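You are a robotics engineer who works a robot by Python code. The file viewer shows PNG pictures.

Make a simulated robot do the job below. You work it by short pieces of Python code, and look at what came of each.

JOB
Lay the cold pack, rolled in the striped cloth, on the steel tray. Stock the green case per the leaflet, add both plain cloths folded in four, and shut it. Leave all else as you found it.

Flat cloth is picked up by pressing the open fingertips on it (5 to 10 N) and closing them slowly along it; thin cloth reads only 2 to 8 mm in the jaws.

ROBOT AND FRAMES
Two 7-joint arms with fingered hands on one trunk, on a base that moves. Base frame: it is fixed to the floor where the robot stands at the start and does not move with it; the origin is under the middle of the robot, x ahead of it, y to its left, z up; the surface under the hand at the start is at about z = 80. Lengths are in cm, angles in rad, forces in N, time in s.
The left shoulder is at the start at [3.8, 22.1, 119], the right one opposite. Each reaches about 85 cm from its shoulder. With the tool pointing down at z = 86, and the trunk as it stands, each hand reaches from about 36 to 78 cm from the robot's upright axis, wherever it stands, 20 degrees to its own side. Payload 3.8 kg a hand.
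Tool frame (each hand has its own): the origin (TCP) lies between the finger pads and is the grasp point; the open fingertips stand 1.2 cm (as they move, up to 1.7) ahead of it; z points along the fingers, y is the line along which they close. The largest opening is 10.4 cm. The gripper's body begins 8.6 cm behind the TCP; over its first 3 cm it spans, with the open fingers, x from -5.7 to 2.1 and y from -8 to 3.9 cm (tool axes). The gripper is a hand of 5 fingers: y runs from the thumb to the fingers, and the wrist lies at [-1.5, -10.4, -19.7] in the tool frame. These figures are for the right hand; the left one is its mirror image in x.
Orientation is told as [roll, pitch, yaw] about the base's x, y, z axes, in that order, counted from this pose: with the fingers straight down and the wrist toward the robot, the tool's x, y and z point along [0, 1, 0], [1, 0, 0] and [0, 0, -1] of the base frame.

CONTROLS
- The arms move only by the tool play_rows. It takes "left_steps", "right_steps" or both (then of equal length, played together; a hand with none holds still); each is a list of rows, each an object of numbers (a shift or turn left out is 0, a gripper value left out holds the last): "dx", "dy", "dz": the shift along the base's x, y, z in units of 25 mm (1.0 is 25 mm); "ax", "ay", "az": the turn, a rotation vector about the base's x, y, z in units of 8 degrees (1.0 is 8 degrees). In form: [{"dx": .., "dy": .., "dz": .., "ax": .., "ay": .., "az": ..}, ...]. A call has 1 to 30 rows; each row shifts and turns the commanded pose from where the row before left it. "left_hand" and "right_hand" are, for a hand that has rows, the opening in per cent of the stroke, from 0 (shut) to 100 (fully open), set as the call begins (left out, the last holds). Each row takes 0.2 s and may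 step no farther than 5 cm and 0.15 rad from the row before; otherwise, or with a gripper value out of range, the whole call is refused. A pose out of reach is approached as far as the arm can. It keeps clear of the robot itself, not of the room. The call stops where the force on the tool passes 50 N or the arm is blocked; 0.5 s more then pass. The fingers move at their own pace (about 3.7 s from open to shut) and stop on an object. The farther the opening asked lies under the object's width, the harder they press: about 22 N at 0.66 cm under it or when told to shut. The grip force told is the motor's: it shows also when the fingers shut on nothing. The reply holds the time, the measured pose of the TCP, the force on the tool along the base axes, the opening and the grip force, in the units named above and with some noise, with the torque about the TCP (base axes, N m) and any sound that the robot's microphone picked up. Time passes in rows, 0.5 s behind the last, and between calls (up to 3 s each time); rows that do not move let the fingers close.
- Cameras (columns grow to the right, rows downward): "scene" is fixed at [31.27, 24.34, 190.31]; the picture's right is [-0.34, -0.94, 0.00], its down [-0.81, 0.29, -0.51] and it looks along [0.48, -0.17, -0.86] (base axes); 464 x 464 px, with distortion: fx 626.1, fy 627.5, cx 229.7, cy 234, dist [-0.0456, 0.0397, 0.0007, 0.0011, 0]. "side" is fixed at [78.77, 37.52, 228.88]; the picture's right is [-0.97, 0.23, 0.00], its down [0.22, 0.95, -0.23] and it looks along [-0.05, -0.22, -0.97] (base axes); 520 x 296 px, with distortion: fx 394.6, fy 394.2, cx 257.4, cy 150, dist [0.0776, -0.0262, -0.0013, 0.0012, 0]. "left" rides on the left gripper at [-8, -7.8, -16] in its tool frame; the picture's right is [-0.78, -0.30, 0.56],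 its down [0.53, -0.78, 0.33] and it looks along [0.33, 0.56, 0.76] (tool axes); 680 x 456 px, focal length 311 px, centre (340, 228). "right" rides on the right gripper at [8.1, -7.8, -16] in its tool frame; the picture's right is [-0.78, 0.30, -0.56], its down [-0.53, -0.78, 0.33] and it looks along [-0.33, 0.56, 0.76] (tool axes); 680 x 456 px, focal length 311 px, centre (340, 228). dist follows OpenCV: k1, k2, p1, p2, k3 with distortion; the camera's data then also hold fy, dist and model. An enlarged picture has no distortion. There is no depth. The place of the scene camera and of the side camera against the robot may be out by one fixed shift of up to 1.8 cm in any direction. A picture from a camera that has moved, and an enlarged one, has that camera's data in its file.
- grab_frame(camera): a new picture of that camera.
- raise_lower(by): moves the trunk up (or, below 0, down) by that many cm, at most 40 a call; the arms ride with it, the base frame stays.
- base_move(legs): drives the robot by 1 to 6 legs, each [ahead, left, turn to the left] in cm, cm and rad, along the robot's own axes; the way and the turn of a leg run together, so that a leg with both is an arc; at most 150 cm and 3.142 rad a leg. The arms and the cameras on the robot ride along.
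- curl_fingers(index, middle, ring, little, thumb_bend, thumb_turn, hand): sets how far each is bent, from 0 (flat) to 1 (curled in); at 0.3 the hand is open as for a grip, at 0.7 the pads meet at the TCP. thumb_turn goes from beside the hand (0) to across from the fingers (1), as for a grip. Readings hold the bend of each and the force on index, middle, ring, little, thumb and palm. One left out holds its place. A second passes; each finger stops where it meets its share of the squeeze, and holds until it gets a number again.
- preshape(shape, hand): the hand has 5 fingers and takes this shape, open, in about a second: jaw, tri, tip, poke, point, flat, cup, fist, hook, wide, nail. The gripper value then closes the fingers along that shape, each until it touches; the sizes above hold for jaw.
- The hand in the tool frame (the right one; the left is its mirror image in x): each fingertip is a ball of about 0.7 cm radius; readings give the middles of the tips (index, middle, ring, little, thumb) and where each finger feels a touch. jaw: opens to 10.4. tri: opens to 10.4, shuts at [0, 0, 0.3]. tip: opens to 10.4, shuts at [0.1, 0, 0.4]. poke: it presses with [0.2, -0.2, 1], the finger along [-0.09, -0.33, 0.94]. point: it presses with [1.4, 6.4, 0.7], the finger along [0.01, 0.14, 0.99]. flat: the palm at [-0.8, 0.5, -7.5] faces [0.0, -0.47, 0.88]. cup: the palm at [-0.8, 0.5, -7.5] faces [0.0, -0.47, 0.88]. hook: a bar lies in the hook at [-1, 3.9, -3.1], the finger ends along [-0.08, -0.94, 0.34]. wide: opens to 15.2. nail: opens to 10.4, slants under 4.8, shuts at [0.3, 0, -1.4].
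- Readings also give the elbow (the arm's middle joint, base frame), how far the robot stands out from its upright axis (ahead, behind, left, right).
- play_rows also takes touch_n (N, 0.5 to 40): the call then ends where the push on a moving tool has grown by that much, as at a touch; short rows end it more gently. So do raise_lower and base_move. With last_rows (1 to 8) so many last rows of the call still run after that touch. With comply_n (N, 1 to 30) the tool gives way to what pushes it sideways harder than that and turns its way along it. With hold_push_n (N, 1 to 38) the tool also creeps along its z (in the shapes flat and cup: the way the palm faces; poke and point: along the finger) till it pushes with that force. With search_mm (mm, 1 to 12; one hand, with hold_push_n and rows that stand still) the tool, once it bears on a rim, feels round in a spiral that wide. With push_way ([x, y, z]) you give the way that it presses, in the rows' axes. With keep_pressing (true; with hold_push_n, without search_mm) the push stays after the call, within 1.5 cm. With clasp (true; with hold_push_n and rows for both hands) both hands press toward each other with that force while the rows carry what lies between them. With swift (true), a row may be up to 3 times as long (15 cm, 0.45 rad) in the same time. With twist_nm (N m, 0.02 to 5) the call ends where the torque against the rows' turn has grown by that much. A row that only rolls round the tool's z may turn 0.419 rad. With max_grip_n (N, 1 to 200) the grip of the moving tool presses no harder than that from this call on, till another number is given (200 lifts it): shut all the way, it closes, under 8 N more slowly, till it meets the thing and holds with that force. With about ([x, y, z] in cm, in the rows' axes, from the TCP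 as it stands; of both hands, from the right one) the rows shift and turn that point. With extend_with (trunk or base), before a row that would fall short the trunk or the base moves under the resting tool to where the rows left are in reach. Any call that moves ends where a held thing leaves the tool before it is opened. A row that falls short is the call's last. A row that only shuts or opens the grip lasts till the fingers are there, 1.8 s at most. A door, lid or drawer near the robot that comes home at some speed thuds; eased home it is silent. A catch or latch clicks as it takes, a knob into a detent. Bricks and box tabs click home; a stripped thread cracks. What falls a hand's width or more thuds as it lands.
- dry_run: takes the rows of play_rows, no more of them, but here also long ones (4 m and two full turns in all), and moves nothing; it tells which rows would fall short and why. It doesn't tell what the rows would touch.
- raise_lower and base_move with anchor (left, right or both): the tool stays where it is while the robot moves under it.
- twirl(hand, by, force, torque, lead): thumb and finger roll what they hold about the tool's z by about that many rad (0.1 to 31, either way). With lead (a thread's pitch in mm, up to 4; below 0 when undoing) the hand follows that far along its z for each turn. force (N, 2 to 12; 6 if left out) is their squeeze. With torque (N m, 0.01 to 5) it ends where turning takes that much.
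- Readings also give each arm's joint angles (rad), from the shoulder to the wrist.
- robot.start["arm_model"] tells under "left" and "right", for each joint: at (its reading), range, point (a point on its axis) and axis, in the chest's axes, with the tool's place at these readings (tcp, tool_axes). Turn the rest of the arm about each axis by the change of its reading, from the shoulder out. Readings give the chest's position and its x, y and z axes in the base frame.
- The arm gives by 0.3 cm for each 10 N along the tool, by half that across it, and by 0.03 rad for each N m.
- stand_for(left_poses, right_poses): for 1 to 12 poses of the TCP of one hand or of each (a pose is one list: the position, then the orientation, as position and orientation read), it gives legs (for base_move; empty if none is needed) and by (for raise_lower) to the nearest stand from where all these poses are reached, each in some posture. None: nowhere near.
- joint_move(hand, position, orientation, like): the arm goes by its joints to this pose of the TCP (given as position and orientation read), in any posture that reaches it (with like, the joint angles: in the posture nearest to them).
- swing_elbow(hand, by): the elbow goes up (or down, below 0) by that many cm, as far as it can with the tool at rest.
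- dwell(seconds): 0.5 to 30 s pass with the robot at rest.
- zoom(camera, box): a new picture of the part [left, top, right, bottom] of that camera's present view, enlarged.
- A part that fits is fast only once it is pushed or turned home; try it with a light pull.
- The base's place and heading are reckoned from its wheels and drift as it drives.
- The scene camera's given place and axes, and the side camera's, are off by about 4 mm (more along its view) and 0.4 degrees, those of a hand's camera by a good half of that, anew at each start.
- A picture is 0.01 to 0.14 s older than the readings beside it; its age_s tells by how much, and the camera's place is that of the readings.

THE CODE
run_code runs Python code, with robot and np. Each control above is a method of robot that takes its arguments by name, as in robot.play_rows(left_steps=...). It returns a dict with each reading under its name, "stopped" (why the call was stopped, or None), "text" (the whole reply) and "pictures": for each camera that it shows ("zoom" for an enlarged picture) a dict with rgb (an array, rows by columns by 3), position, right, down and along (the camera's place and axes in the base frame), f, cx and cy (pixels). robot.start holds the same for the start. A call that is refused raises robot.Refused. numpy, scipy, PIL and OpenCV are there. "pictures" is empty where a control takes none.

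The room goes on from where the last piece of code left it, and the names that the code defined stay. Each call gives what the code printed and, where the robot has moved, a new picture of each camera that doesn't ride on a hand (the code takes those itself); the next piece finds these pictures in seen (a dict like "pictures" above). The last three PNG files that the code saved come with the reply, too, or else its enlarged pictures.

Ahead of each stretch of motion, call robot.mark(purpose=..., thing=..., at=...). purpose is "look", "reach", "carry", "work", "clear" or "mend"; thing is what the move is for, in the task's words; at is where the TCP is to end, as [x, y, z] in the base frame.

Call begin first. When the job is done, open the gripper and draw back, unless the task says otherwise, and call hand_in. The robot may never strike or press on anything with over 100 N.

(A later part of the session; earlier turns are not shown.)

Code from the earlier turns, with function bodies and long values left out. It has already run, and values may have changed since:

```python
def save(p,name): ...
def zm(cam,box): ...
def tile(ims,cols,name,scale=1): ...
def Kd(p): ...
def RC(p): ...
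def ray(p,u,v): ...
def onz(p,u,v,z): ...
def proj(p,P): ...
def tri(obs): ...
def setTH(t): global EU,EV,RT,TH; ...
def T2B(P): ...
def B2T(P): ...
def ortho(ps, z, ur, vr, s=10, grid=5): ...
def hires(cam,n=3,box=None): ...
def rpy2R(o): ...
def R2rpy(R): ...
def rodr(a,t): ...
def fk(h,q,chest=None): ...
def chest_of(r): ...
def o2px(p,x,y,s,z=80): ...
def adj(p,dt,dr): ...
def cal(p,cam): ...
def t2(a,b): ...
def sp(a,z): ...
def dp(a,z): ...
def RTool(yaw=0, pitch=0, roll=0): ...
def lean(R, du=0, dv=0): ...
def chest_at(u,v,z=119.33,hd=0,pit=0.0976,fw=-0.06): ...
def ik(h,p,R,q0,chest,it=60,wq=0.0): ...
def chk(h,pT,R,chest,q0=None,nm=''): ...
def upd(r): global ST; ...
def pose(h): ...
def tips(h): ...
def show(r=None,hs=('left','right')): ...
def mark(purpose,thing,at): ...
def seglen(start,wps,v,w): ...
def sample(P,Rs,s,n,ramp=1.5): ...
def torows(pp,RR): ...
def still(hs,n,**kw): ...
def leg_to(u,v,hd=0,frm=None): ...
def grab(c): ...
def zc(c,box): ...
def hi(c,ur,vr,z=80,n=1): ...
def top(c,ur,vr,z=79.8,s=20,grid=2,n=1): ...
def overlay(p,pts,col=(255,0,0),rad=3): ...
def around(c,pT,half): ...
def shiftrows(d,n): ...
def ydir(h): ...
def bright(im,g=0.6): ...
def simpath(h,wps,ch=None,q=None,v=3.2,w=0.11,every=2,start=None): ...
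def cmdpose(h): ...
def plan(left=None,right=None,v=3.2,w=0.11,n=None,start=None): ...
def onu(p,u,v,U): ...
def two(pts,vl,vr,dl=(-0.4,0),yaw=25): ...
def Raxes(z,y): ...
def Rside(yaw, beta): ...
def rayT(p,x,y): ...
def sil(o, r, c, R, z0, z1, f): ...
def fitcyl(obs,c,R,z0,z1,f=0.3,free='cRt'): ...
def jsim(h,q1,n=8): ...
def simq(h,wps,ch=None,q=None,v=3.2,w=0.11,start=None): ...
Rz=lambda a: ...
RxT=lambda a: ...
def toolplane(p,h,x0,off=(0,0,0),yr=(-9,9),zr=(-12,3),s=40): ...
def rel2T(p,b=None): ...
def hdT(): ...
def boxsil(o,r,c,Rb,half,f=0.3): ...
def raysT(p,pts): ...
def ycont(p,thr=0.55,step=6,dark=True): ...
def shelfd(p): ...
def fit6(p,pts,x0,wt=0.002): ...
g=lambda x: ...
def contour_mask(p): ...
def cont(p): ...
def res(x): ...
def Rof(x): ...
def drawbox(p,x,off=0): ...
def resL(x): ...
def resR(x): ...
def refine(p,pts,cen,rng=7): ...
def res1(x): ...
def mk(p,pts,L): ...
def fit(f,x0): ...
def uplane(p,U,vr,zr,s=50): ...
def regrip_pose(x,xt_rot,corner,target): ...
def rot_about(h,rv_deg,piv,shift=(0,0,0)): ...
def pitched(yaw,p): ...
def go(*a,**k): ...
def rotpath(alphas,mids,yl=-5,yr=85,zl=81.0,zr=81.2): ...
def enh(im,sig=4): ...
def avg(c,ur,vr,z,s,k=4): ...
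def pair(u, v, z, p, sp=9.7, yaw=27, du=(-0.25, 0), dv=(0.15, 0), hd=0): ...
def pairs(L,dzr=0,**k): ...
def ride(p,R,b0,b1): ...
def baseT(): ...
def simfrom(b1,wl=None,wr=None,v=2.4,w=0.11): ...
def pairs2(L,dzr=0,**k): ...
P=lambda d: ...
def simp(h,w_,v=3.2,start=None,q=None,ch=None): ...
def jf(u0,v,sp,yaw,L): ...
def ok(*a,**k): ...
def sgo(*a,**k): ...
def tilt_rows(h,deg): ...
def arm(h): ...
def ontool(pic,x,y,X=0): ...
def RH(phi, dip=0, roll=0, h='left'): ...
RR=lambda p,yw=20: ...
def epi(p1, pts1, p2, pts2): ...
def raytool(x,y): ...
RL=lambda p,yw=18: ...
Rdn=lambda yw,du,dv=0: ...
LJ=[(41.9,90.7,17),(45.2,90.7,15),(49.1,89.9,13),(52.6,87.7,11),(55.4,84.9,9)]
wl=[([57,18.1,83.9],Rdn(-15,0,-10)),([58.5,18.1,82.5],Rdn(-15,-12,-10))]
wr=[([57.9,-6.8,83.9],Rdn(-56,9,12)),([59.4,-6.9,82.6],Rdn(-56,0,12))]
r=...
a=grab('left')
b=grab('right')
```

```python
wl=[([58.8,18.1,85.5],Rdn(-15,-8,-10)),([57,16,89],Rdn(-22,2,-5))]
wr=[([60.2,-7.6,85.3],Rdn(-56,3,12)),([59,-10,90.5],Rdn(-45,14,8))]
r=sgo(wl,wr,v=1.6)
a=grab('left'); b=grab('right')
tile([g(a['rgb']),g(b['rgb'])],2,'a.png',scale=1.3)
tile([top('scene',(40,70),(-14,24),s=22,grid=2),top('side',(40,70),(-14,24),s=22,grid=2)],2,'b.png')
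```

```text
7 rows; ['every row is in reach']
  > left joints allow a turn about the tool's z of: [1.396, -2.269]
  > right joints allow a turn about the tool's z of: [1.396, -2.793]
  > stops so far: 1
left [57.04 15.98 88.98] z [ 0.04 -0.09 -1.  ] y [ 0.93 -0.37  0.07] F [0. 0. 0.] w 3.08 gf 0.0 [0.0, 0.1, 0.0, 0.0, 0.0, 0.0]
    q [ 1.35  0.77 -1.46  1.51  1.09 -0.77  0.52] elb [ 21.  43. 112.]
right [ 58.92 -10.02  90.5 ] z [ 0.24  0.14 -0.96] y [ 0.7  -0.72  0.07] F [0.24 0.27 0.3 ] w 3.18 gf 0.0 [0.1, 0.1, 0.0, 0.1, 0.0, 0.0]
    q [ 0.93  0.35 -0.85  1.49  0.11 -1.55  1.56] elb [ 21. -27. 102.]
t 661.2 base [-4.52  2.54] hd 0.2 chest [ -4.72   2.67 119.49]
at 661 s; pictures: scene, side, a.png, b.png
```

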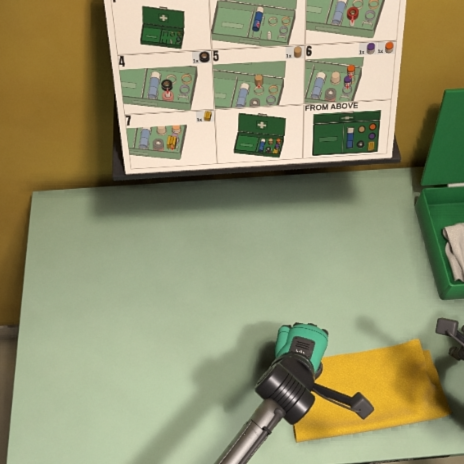

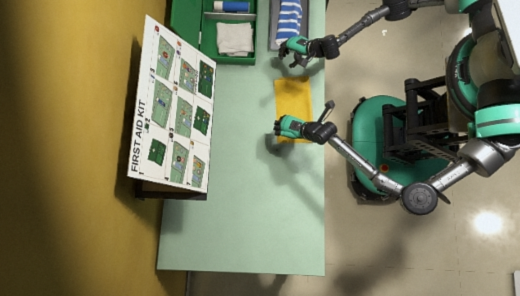

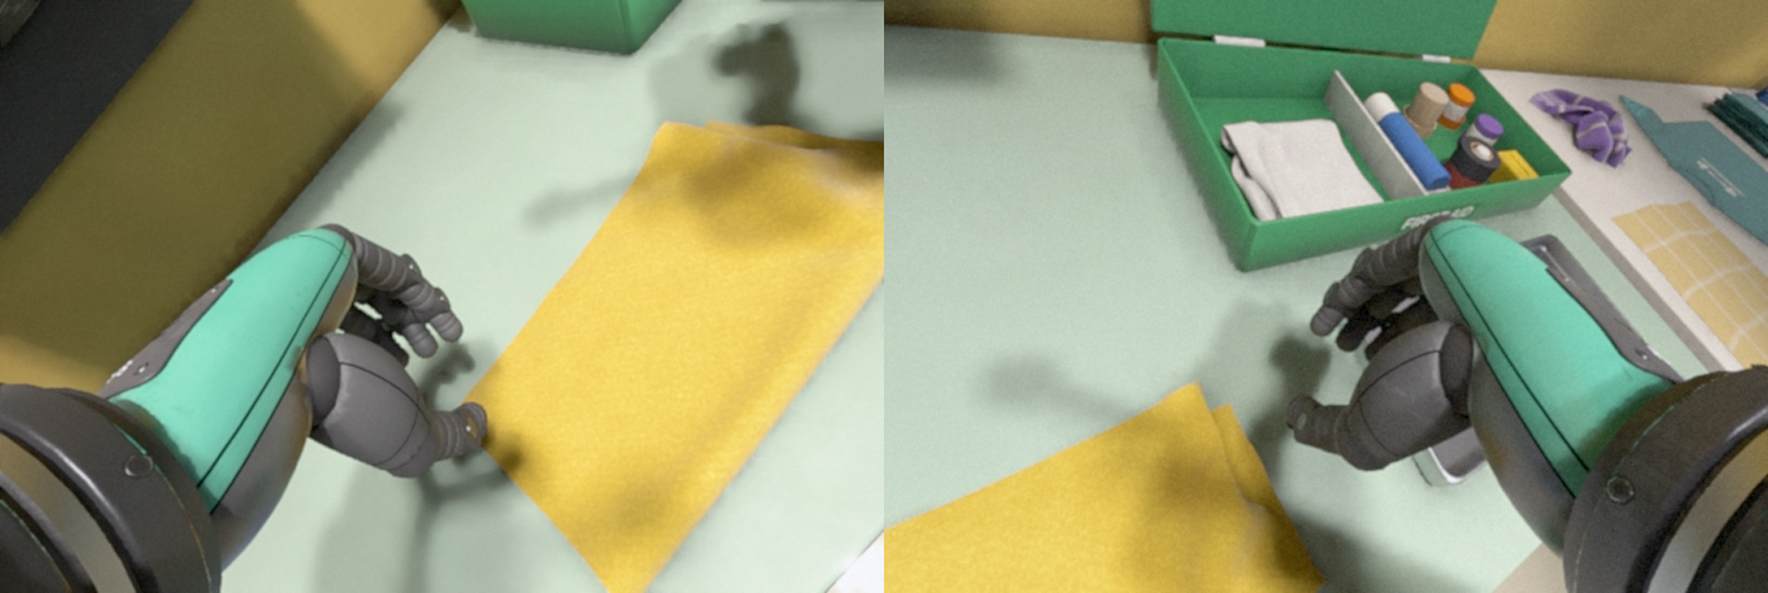

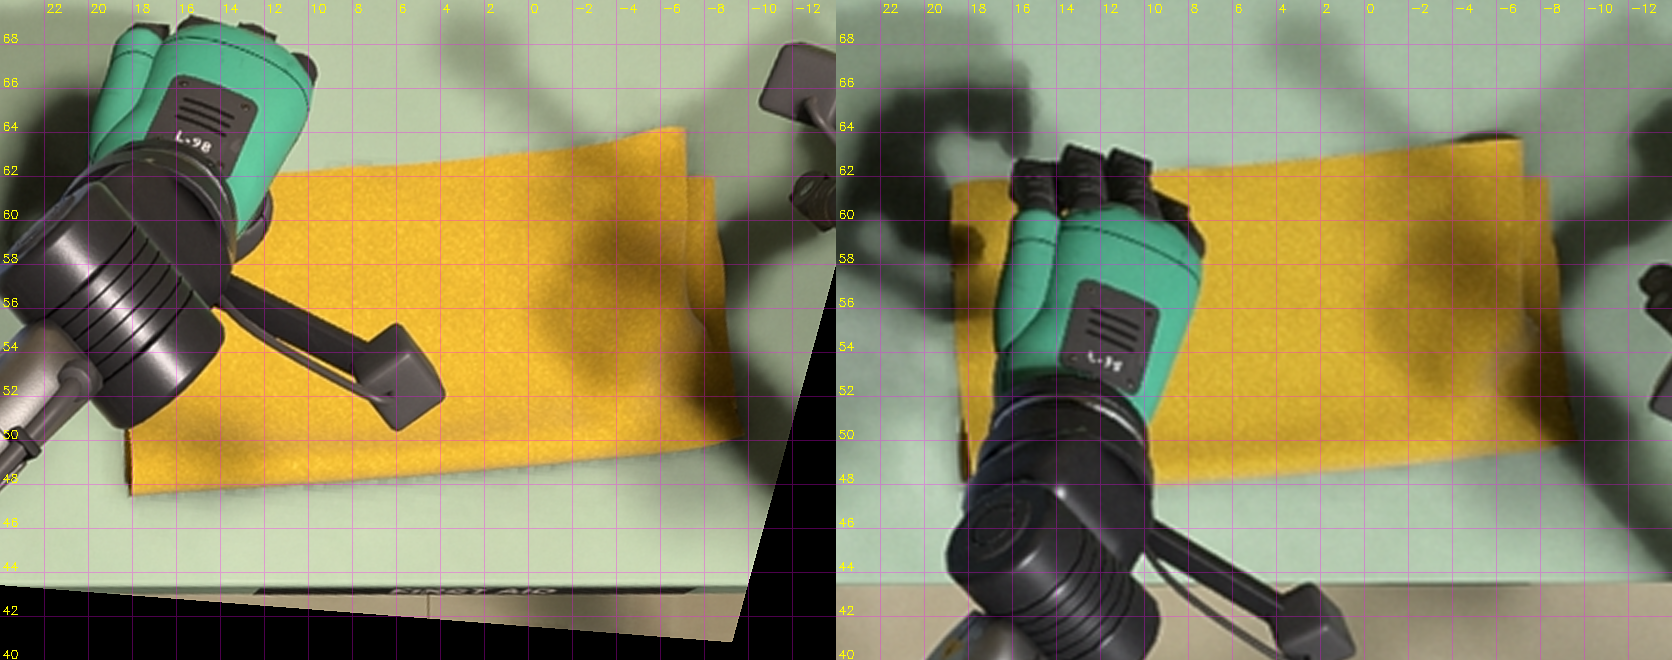

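```python
wl1=[([55.6,9,88.5],RTool(-42,1)),([54.8,5.7,85],RTool(-53,0.9)),([54.8,5.7,81.5],RTool(-53,0.9))]
wl2=[([55.6,5.3,81],RTool(-28,0.9)),([56.1,4.7,81],RTool(5,0.9)),([55.4,4.3,81],RTool(22,0.9)),([54.0,4.1,81],RTool(34.2,0.9))]
wr1=[([48,-13,93],RTool(-12,30)),([39,-8,88],RTool(4,57)),([37,-3,82.3],RTool(20,79))]
simp('left',wl1+wl2); simp('right',wr1+[([41.6,-2,81],RTool(27,80))])
if ok(left=wl1+wl2) and ok(wl1,wr1,v=2.6):
    mark('reach','yellow cloth',[54.8,5.7,81.5])
    r=go(wl1,wr1,v=2.6,left_hand=100,right_hand=52)
    r=still(['left'],5,hold_push_n=7); print(arm('left'))
    tile([top('scene',(44,70),(-14,24),s=20,grid=2),g(grab('left')['rgb'])],2,'b.png')
```

```text
left n 23 end [ 1.22  0.14 -1.49  1.17  0.49 -1.5   1.72] E 0.00 dq 0.22 mg [1.58 0.54 0.99 1.   1.44 0.51 1.28] j6 -1.50..-0.67 wr [ 44.3  -0.7 100.6] elb [ 26.  26. 107.]
right n 20 end [ 0.58  0.61 -1.56  1.39 -1.9  -1.3   2.63] E 0.00 dq 0.23 mg [1.59 0.75 1.01 0.24 0.96 0.45 0.37] j6 -1.56..-1.24 wr [ 23.4 -13.   74.1] elb [ 11. -34.  97.]
22 rows; ['every row is in reach']
18 rows; ['every row is in reach']
  > left joints allow a turn about the tool's z of: [0.698, -2.269]
  > right joints allow a turn about the tool's z of: [1.222, -1.745]
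  > stops so far: 1
left [54.75  5.69 81.51] z [ 0.01 -0.01 -1.  ] y [ 0.6  -0.8   0.01] F [-0.12  0.07  0.5 ] w 10.37 gf 0.1 [0.1, 0.0, 0.1, 0.0, 0.0, 0.0]
    q [ 1.28  0.47 -1.49  1.23  1.41 -0.72 -0.23] elb [ 25.  35. 109.]
right [37.05 -2.94 82.29] z [ 0.92  0.34 -0.19] y [0.18 0.07 0.98] F [ 0.03 -0.1   0.4 ] w 5.32 gf 0.0 [0.0, 0.0, 0.0, 0.1, 0.0, 0.1]
    q [ 0.48  0.69 -1.55  1.59 -1.84 -1.36  2.41] elb [  8. -36.  96.]
t 665.2 base [-4.52  2.54] hd 0.2 chest [ -4.72   2.66 119.35]
  > left joints allow a turn about the tool's z of: [0.698, -2.269]
  > stops so far: 1
left [54.8   5.62 80.8 ] z [ 0.01 -0.01 -1.  ] y [ 0.6  -0.8   0.02] F [-0.45  1.23  6.1 ] w 10.37 gf 0.0 [0.0, 0.0, 0.1, 0.0, 0.0, 0.0]
    q [ 1.26  0.46 -1.49  1.21  1.41 -0.7  -0.24] elb [ 25.  35. 108.]
t 666.4 base [-4.52  2.54] hd 0.2 chest [ -4.81   2.7  119.38]
(3.062864780741375, np.float64(6.1))
at 666 s; pictures: scene, side, b.png
```

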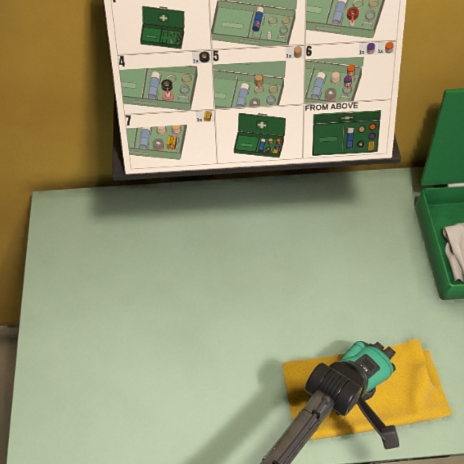

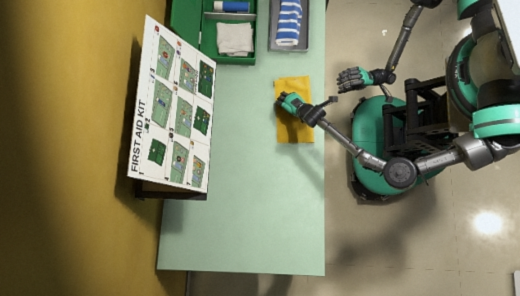

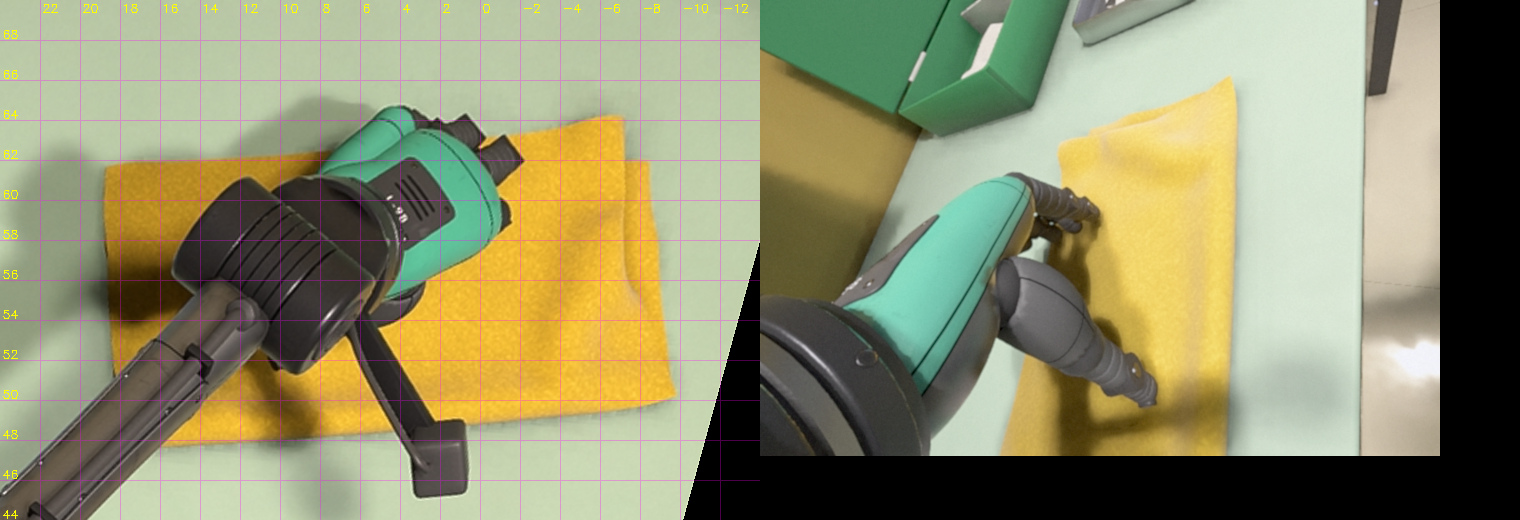

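```python
mark('work','yellow cloth',[53.7,4.1,80.8])
z0=cmdpose('left')[0][2]
w2=[([a_,b_,z0],RTool(y_,1.2)) for a_,b_,y_ in((55.6,5.3,-28),(56.1,4.7,5),(55.2,4.3,22),(53.5,4.1,34.2))]
r=go(left=w2,v=1.5,w=0.1,hold_push_n=7); print(arm('left'))
tile([top('side',(36,72),(-10,20),s=24,grid=2),top('scene',(36,72),(-10,20),s=24,grid=2)],2,'b.png')
tile([uplane(grab('right'),41.3,(-6,14),(74,84),s=50)],1,'a.png')
```

```text
> left joints allow a turn about the tool's z of: [2.443, -0.698]
  > stops so far: 1
left [53.59  4.15 80.79] z [ 0.02  0.   -1.  ] y [0.83 0.56 0.02] F [1.08 0.61 6.8 ] w 9.96 gf 0.1 [0.0, 0.0, 0.1, 0.0, 0.1, 0.1]
    q [ 1.14  0.15 -1.38  1.21  0.39 -1.52  1.68] elb [ 25.  26. 105.]
t 670.3 base [-4.52  2.54] hd 0.2 chest [ -4.79   2.69 119.37]
(1.298683841040025, np.float64(6.8))
at 671 s; pictures: scene, side, b.png, a.png
```

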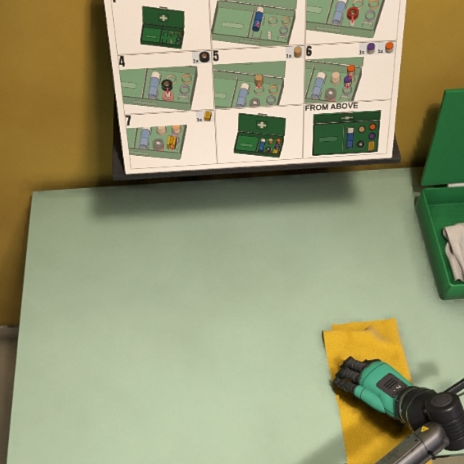

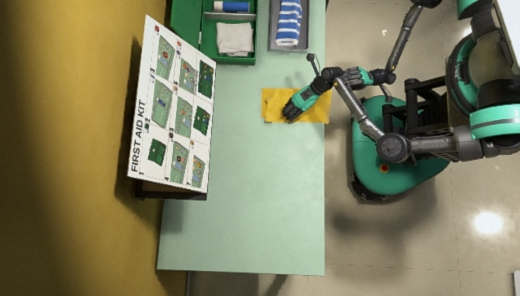

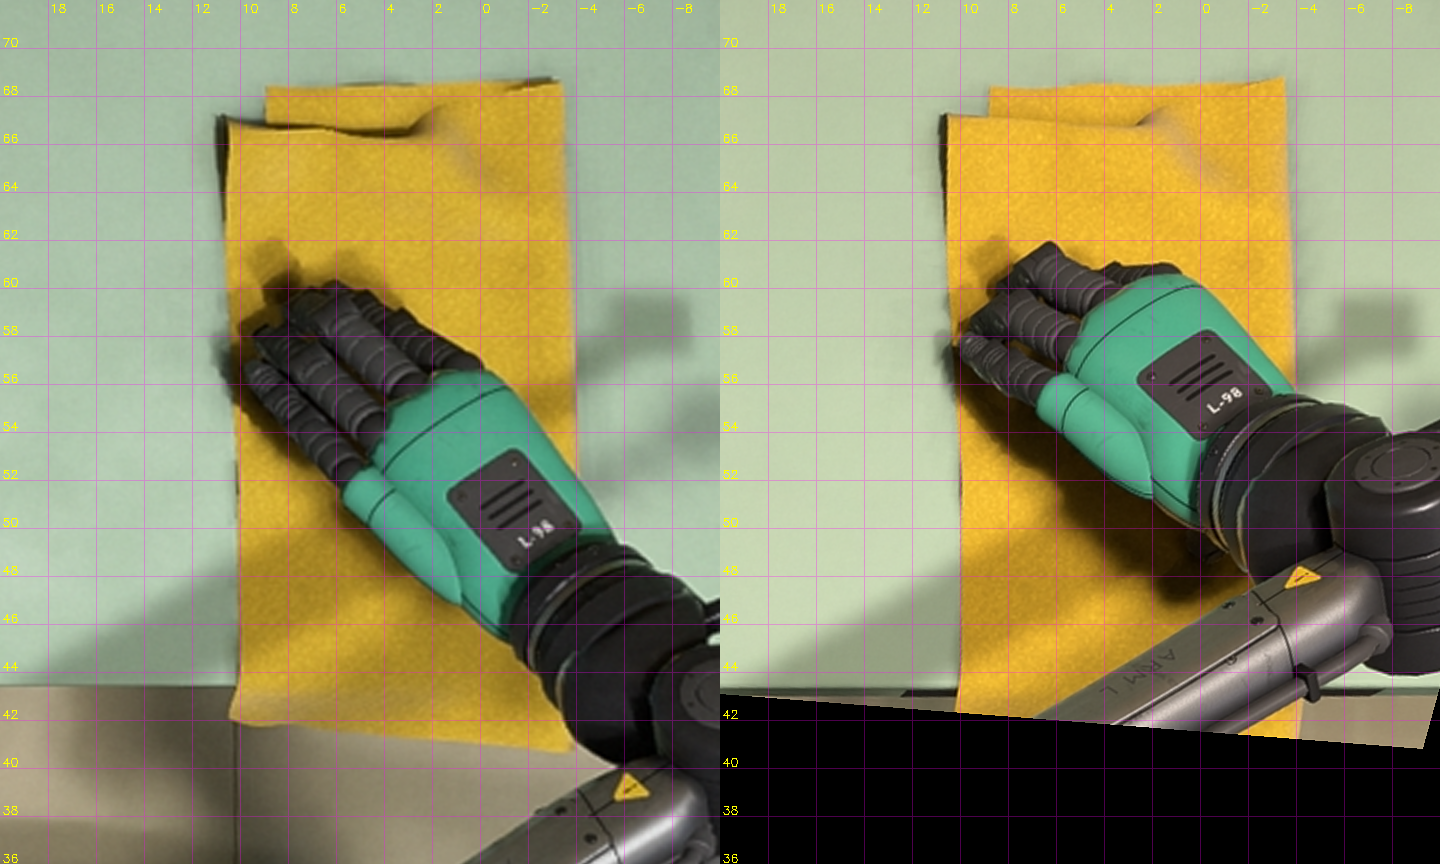

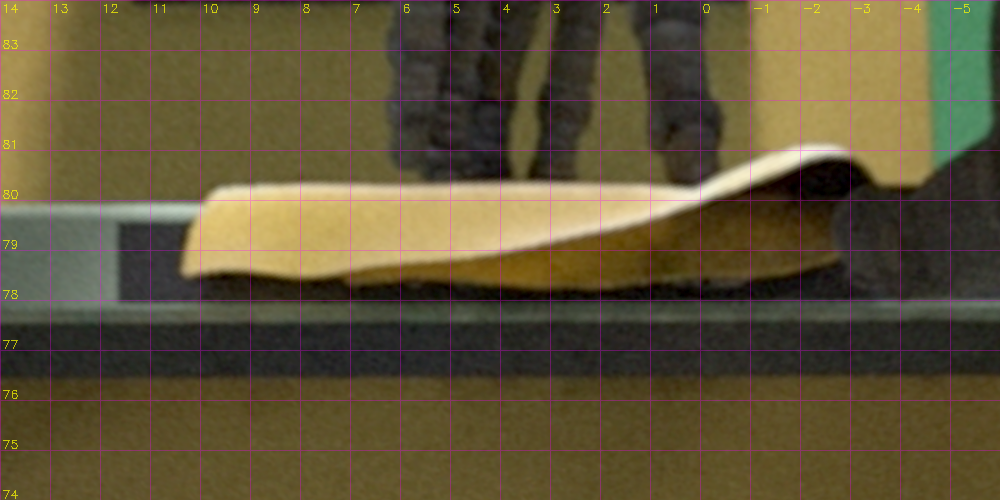

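```python
r=upd(robot.play_rows(left_steps=shiftrows([0.8,0,0],3),hold_push_n=7)); show(r,['left']); print(arm('left'))
tile([top('side',(36,56),(-8,16),s=30,grid=1)],1,'b.png')
b=zc('right',[100,190,400,390])
tile([uplane(grab('right'),41.6,(-6,14),(74,84),s=46),g(b['rgb'])],2,'a.png')
```

```text
> left joints allow a turn about the tool's z of: [2.269, -0.698]
  > stops so far: 1
left [54.25  4.16 80.82] z [ 0.02  0.01 -1.  ] y [0.83 0.56 0.02] F [-1.83 -0.51  9.1 ] w 9.89 gf 0.1 [0.0, 0.0, 0.0, 0.0, 0.0, 0.1]
    q [ 1.15  0.13 -1.38  1.17  0.39 -1.51  1.67] elb [ 25.  26. 105.]
t 671.7 base [-4.52  2.54] hd 0.2 chest [ -4.84   2.66 119.38]
(0.7622612619815538, np.float64(9.1))
at 672 s; pictures: scene, side, b.png, a.png
```

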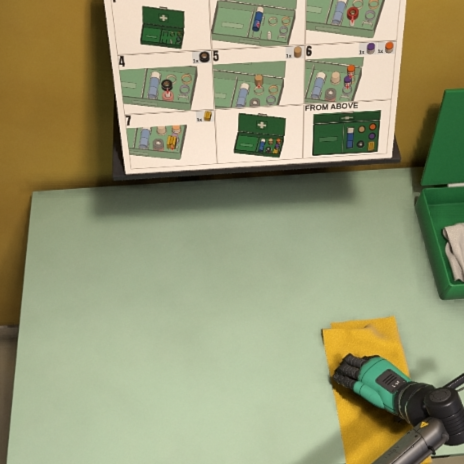

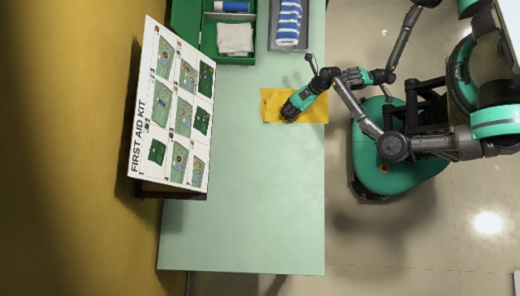

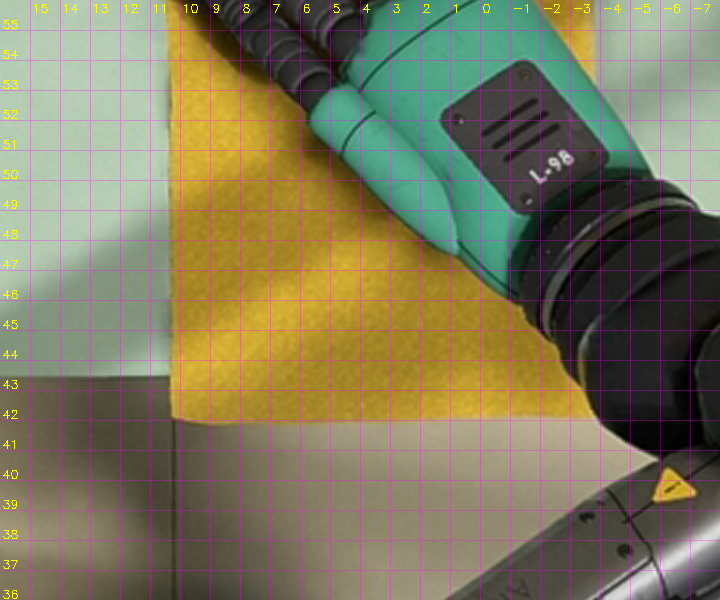

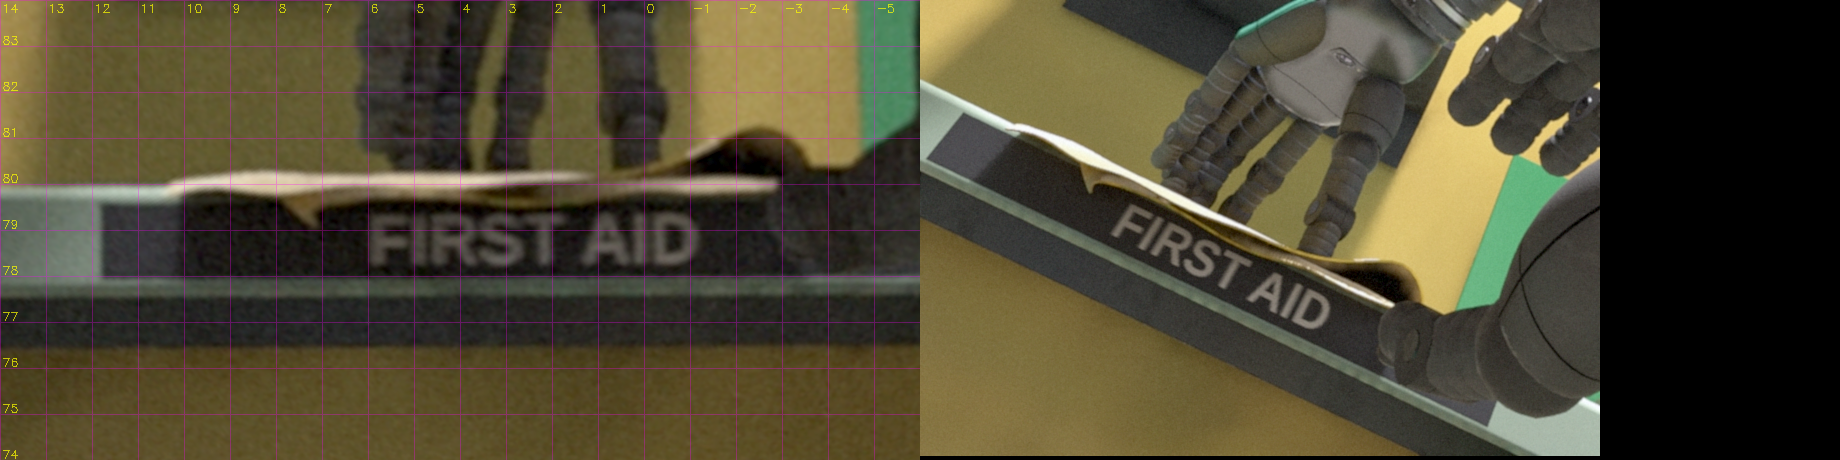

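```python
r=upd(robot.play_rows(left_steps=shiftrows([-0.5,0,0],3),hold_push_n=7)); show(r,['left']); print(arm('left'))
tile([top('side',(36,56),(-8,16),s=30,grid=1)],1,'b.png')
b=zc('right',[100,190,400,390])
tile([uplane(grab('right'),41.6,(-6,14),(74,84),s=46),g(b['rgb'])],2,'a.png')
```

```text
> left joints allow a turn about the tool's z of: [2.269, -0.698]
  > stops so far: 1
left [53.82  4.08 80.83] z [ 0.02  0.   -1.  ] y [0.83 0.56 0.01] F [ 1.25 -0.38  6.5 ] w 9.88 gf 0.0 [0.0, 0.1, 0.0, 0.0, 0.1, 0.0]
    q [ 1.15  0.14 -1.38  1.19  0.39 -1.52  1.67] elb [ 25.  26. 105.]
t 672.9 base [-4.52  2.54] hd 0.2 chest [ -4.76   2.65 119.37]
(-2.628178651909221, np.float64(6.5))
at 673 s; pictures: scene, side, b.png, a.png
```

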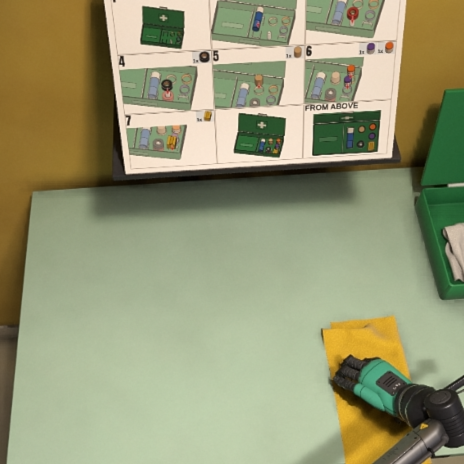

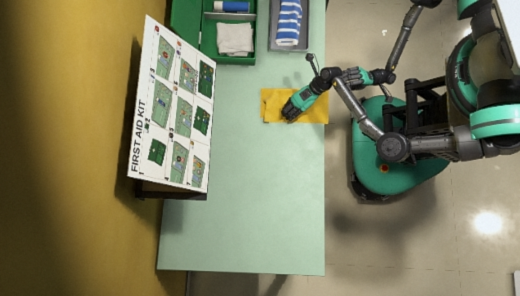

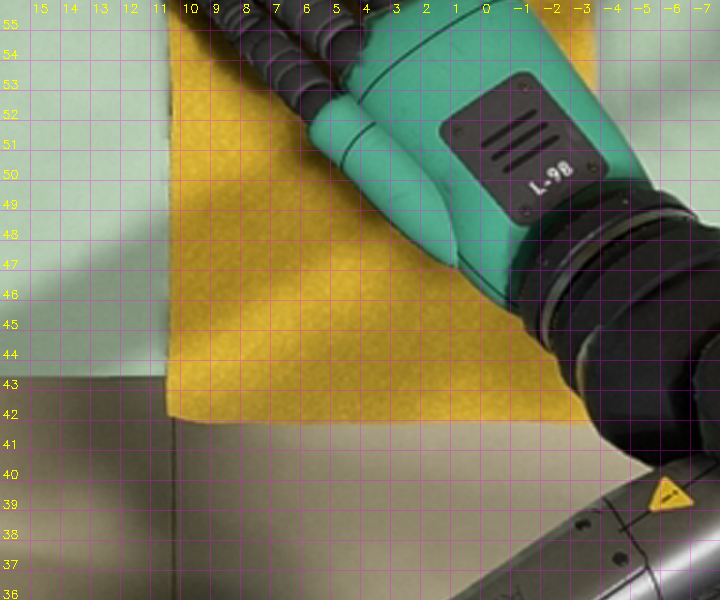

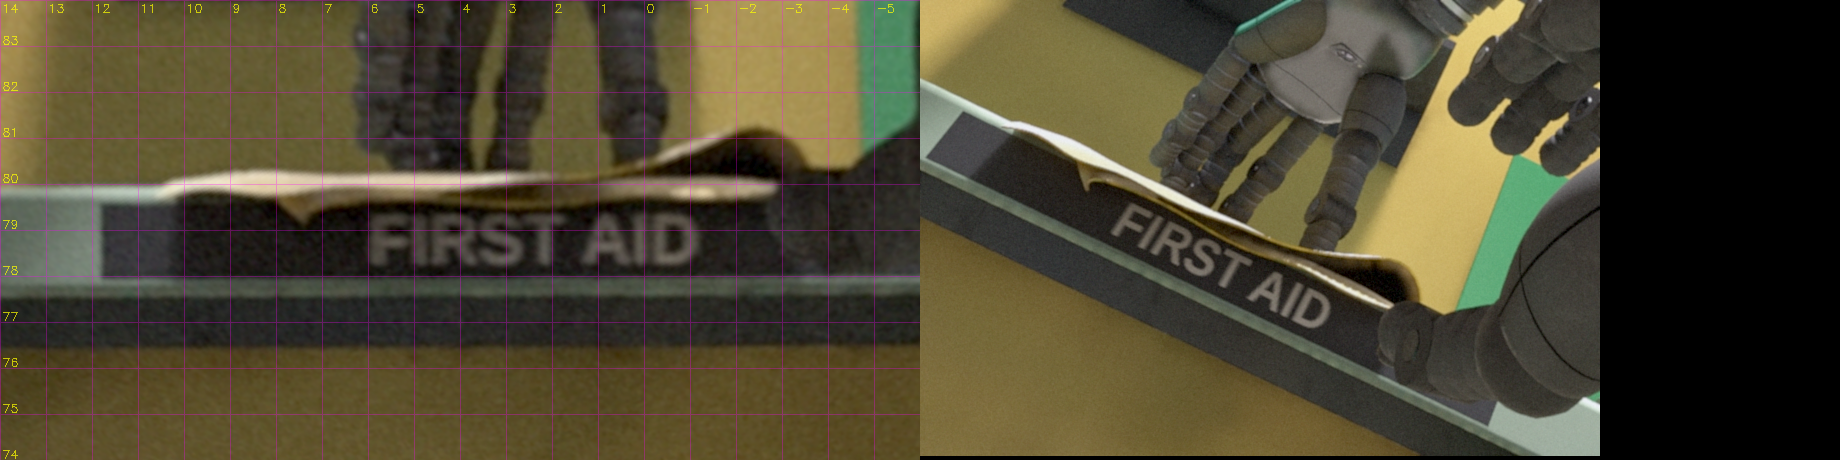

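```python
r=upd(robot.play_rows(left_steps=shiftrows([-0.55,0,0],3),hold_push_n=7)); show(r,['left']); print(arm('left'))
tile([top('side',(36,56),(-8,16),s=30,grid=1)],1,'b.png')
b=zc('right',[100,190,400,390])
tile([uplane(grab('right'),41.6,(-6,14),(74,84),s=46),g(b['rgb'])],2,'a.png')
```

```text
> left joints allow a turn about the tool's z of: [2.443, -0.698]
  > stops so far: 1
left [53.32  4.1  80.8 ] z [ 0.02  0.   -1.  ] y [0.83 0.56 0.02] F [ 2.02 -0.16  6.7 ] w 10.32 gf 0.1 [0.0, 0.0, 0.0, 0.1, 0.0, 0.0]
    q [ 1.14  0.15 -1.38  1.22  0.38 -1.53  1.68] elb [ 25.  26. 105.]
t 673.8 base [-4.52  2.54] hd 0.2 chest [ -4.78   2.64 119.37]
(-2.087191012878974, np.float64(6.7))
at 674 s; pictures: scene, side, b.png, a.png
```

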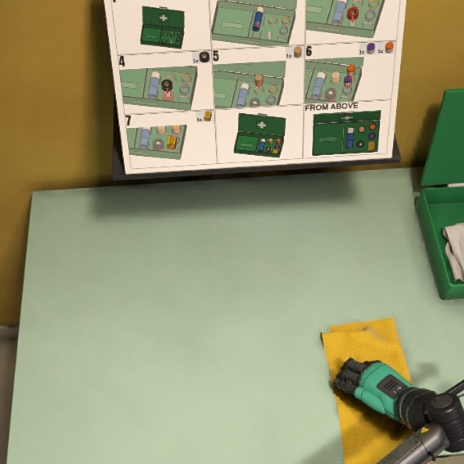

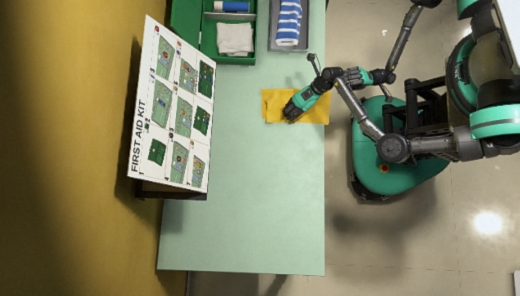

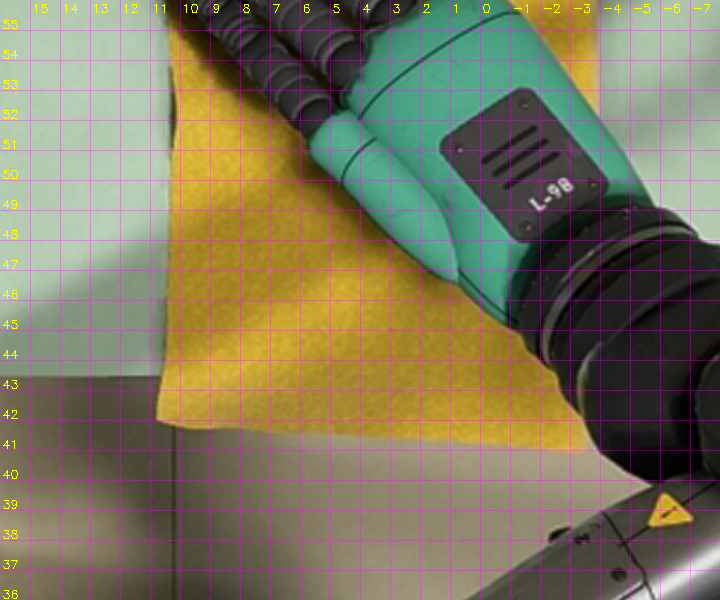

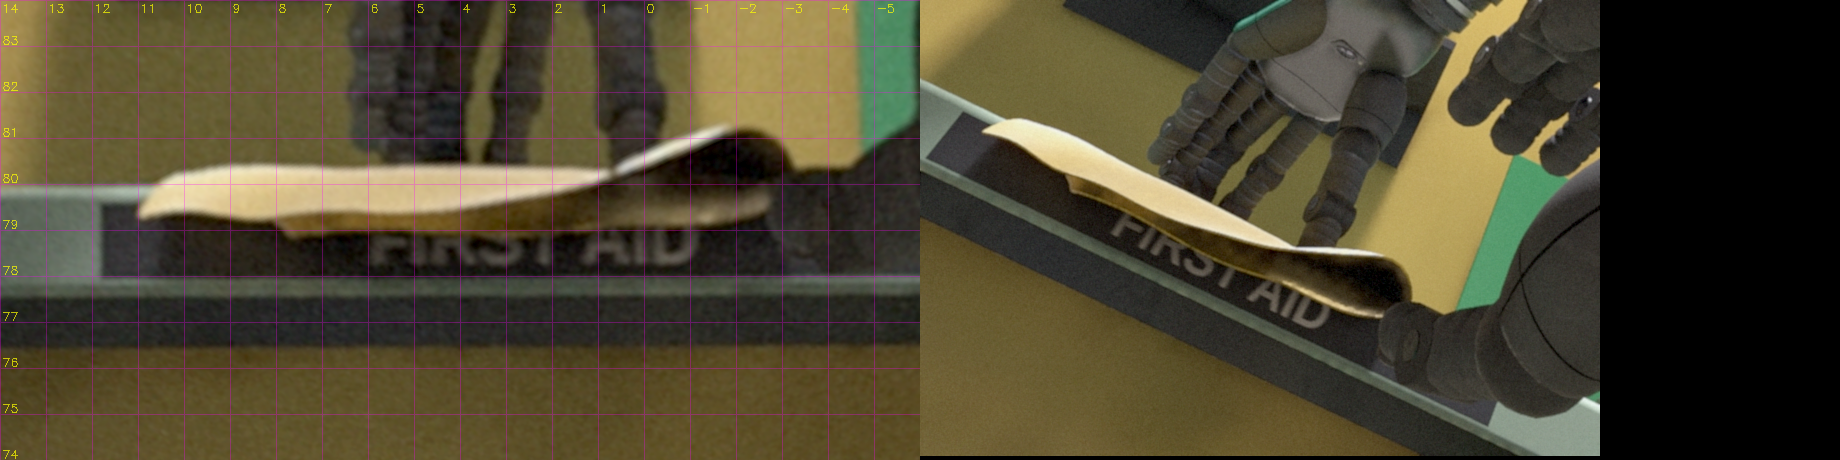

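```python
wl=[([53.1,4.3,84],RTool(31,3)),([48,8,89],RTool(14,14)),([41,10.5,90],RTool(4,32)),([36.8,9.5,86.5],RTool(2,58)),([37,8,81.8],RTool(-16,77)),([39.2,7.5,80.9],RTool(-24,80)),([41.35,7.25,80.85],RTool(-27,80))]
wr=[([39.3,-2.5,80.9],RTool(25,80)),([41.55,-2.15,80.8],RTool(27,80))]
simp('left',wl,v=2.6); simp('right',wr)
mark('reach','yellow cloth',[41.35,7.25,80.9])
r=sgo(wl,wr,v=2.6,w=0.13,left_hand=52)
print(tips('left')[[0,4]],tips('right')[[0,4]])
tile([top('side',(34,52),(-10,16),s=36,grid=1)],1,'b.png')
a=zc('left',[250,170,580,390]); b=zc('right',[100,170,430,390])
tile([g(a['rgb']),g(b['rgb'])],2,'a.png')
```

```text
left n 21 end [ 0.99  0.5  -2.19  1.39 -1.46 -1.63  2.59] E 0.00 dq 0.20 mg [1.77 0.55 0.37 0.24 1.41 0.23 0.41] j6 -1.78..-1.53 wr [23.1 18.2 74. ] elb [ 19.  37. 101.]
right n 4 end [ 0.59  0.61 -1.57  1.39 -1.9  -1.3   2.64] E 0.00 dq 0.14 mg [1.63 1.01 0.99 0.91 0.97 0.65 0.37] j6 -1.36..-1.30 wr [ 23.3 -13.1  73.9] elb [ 11. -34.  96.]
18 rows; ['every row is in reach']
  > left joints allow a turn about the tool's z of: [2.094, -0.873]
  > right joints allow a turn about the tool's z of: [0.873, -2.793]
  > stops so far: 1
left [41.17  7.33 80.88] z [ 0.88 -0.44 -0.17] y [ 0.16 -0.08  0.98] F [-1.1  -2.38 -1.5 ] w 5.34 gf 0.1 [0.1, 0.0, 0.0, 0.0, 0.0, 0.0]
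    q [ 0.92  0.55 -2.07  1.4  -1.54 -1.56  2.58] elb [ 18.  38. 100.]
right [41.53 -2.18 80.75] z [ 0.88  0.45 -0.17] y [0.16 0.08 0.98] F [-0.29 -0.08  0.2 ] w 5.32 gf 0.0 [0.0, 0.0, 0.0, 0.1, 0.0, 0.1]
    q [ 0.59  0.61 -1.57  1.38 -1.9  -1.31  2.64] elb [ 11. -34.  97.]
t 677.9 base [-4.52  2.54] hd 0.2 chest [ -4.78   2.65 119.48]
[[41.77  6.33 84.17]
 [40.93  7.47 77.41]] [[42.17 -1.19 84.06]
 [41.2  -2.3  77.23]]
at 678 s; pictures: scene, side, b.png, a.png
```

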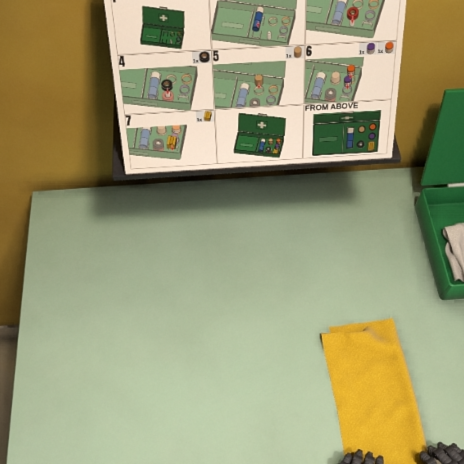

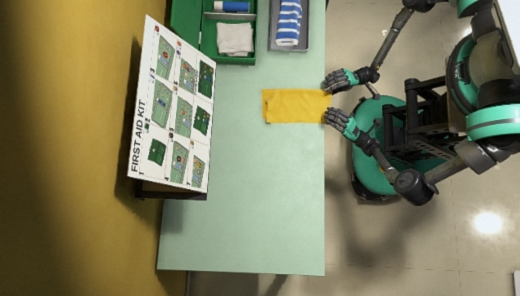

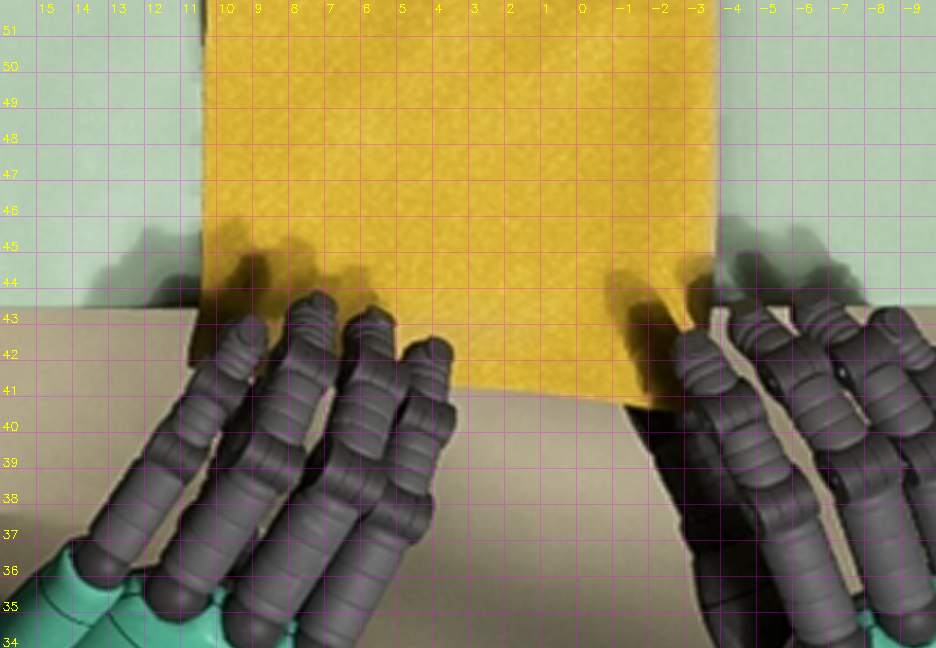

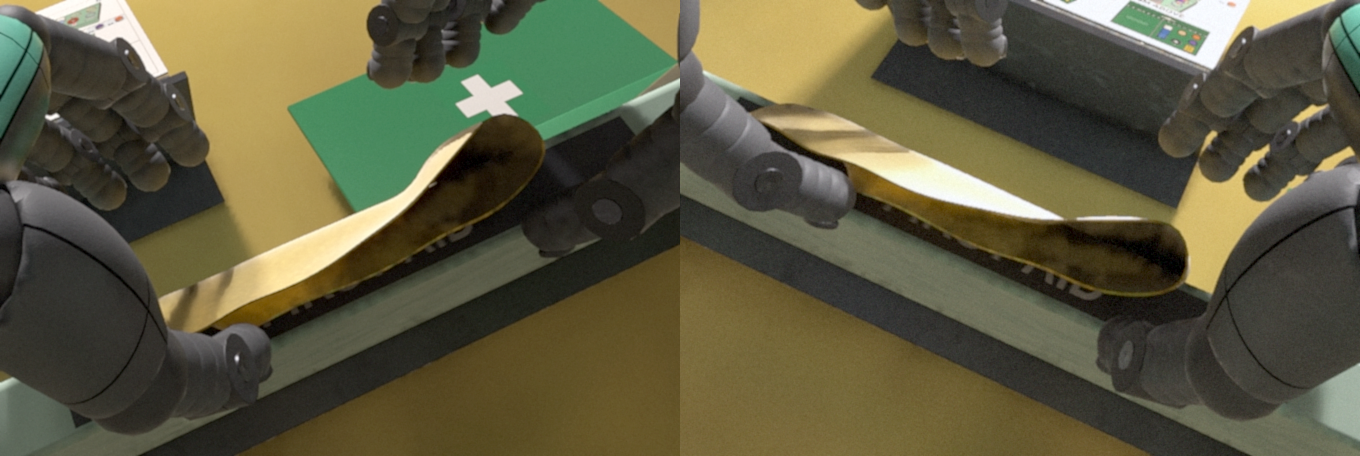

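```python
eL=[(216,326),(235,327),(275,317),(320,293),(380,268),(440,240),(500,207),(535,172)]
eR=[(850-680,190),(875-680,201),(930-680,228),(1000-680,257),(1060-680,280),(1120-680,293),(1165-680,290),(1187-680,262)]
print(epi(a,eL,b,eR))
tL=[(200,331),(240,305),(290,283),(340,250),(390,215),(430,180),(470,135)]
tR=[(810-680,146),(860-680,172),(920-680,195),(980-680,212),(1060-680,221),(1130-680,221),(1175-680,228)]
print(epi(a,tL,b,tR))
# the table's lower front edge, as seen by the two hand cameras
print(epi(a,[(300,322),(400,276)],b,[(900-680,232),(1090-680,320)]))
```

```text
[[ 64.5   7.8  81.2   0.   84. ]
 [ 42.6   7.3  78.3   0.1   0. ]
 [ 40.5   6.3  78.    0.2   0. ]
 [ 38.4   5.2  77.8   0.1   0. ]
 [ 36.3   4.2  77.5   0.1   0. ]
 [ 34.7   3.3  77.3   0.    0. ]
 [ 36.4   1.1  77.6   0.   77. ]
 [ 39.4  -1.7  78.3   0.  140. ]]
[[ 41.    8.3  78.6   0.4   0. ]
 [ 39.2   7.1  78.4   0.2   3. ]
 [ 37.2   5.9  78.1   0.1   2. ]
 [ 39.6   4.   78.6   0.   69. ]
 [ 39.8   2.3  79.    0.  104. ]
 [ 39.6   0.9  79.3   0.  126. ]
 [ 39.5  -0.8  80.    0.  157. ]]
[[43.   5.4 77.8  0.2  0. ]
 [38.   3.4 77.3  0.1  0. ]]
at 678 s; pictures: none, as the robot has not moved
```

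```python
r=upd(robot.play_rows(left_steps=shiftrows([0.1,-0.1,-0.3],1)+shiftrows([0.55,0,0],2),touch_n=5)); show(r,['left'])
a=zc('left',[280,240,460,360]); b=zc('right',[120,210,300,330]); ims=[g(a['rgb']),g(b['rgb'])]
tile(ims,2,'a.png')
```

```text
> left joints allow a turn about the tool's z of: [2.094, -0.698]
  > stops so far: 1
left [41.84  7.18 80.49] z [ 0.88 -0.44 -0.18] y [ 0.16 -0.08  0.98] F [-0.83 -2.62 -1.4 ] w 5.34 gf 0.0 [0.0, 0.0, 0.0, 0.0, 0.0, 0.0]
    q [ 0.91  0.53 -2.06  1.36 -1.54 -1.56  2.6 ] elb [ 18.  37. 100.]
t 678.8 base [-4.52  2.54] hd 0.2 chest [ -4.76   2.65 119.48]
at 679 s; pictures: scene, side, a.png
```

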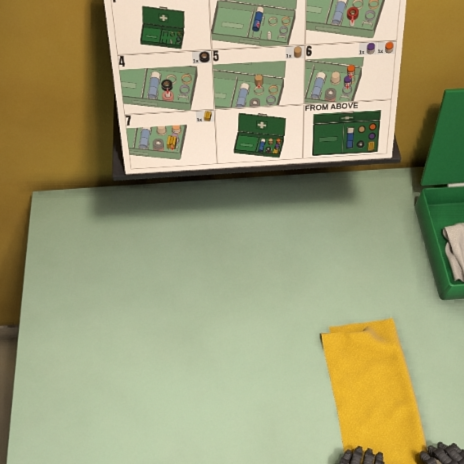

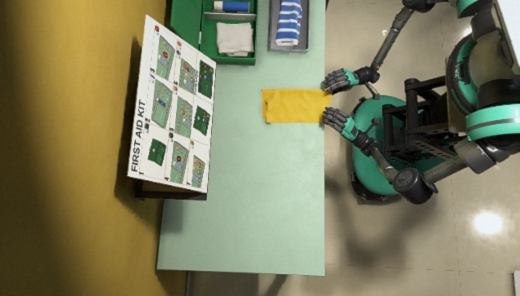

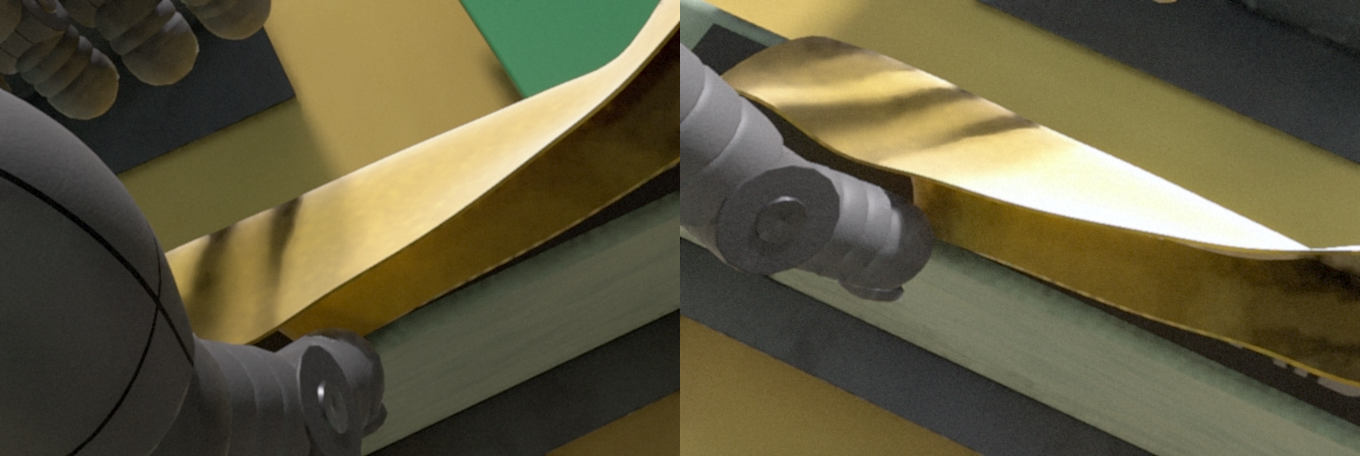

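```python
r=upd(robot.play_rows(right_steps=shiftrows([0.1,0,0.1],3)+[{'dx':0}]*8,right_hand=0,max_grip_n=18)); show(r,['right'])
a=zc('left',[280,190,560,380]); b=zc('right',[110,190,400,380]); ims=[g(a['rgb']),g(b['rgb'])]
tile(ims,2,'a.png',scale=1.3)
```

```text
> right joints allow a turn about the tool's z of: [0.873, -2.793]
  > stops so far: 1
right [41.64 -2.2  80.87] z [ 0.88  0.45 -0.17] y [0.16 0.08 0.98] F [-0.39 -0.11  0.6 ] w 0.0 gf 8.2 [0.0, 0.0, 0.0, 0.1, 0.4, 0.0]
    q [ 0.59  0.61 -1.57  1.38 -1.9  -1.3   2.64] elb [ 11. -34.  97.]
t 683.6 base [-4.52  2.54] hd 0.2 chest [ -4.77   2.65 119.48]
at 684 s; pictures: scene, side, a.png
```

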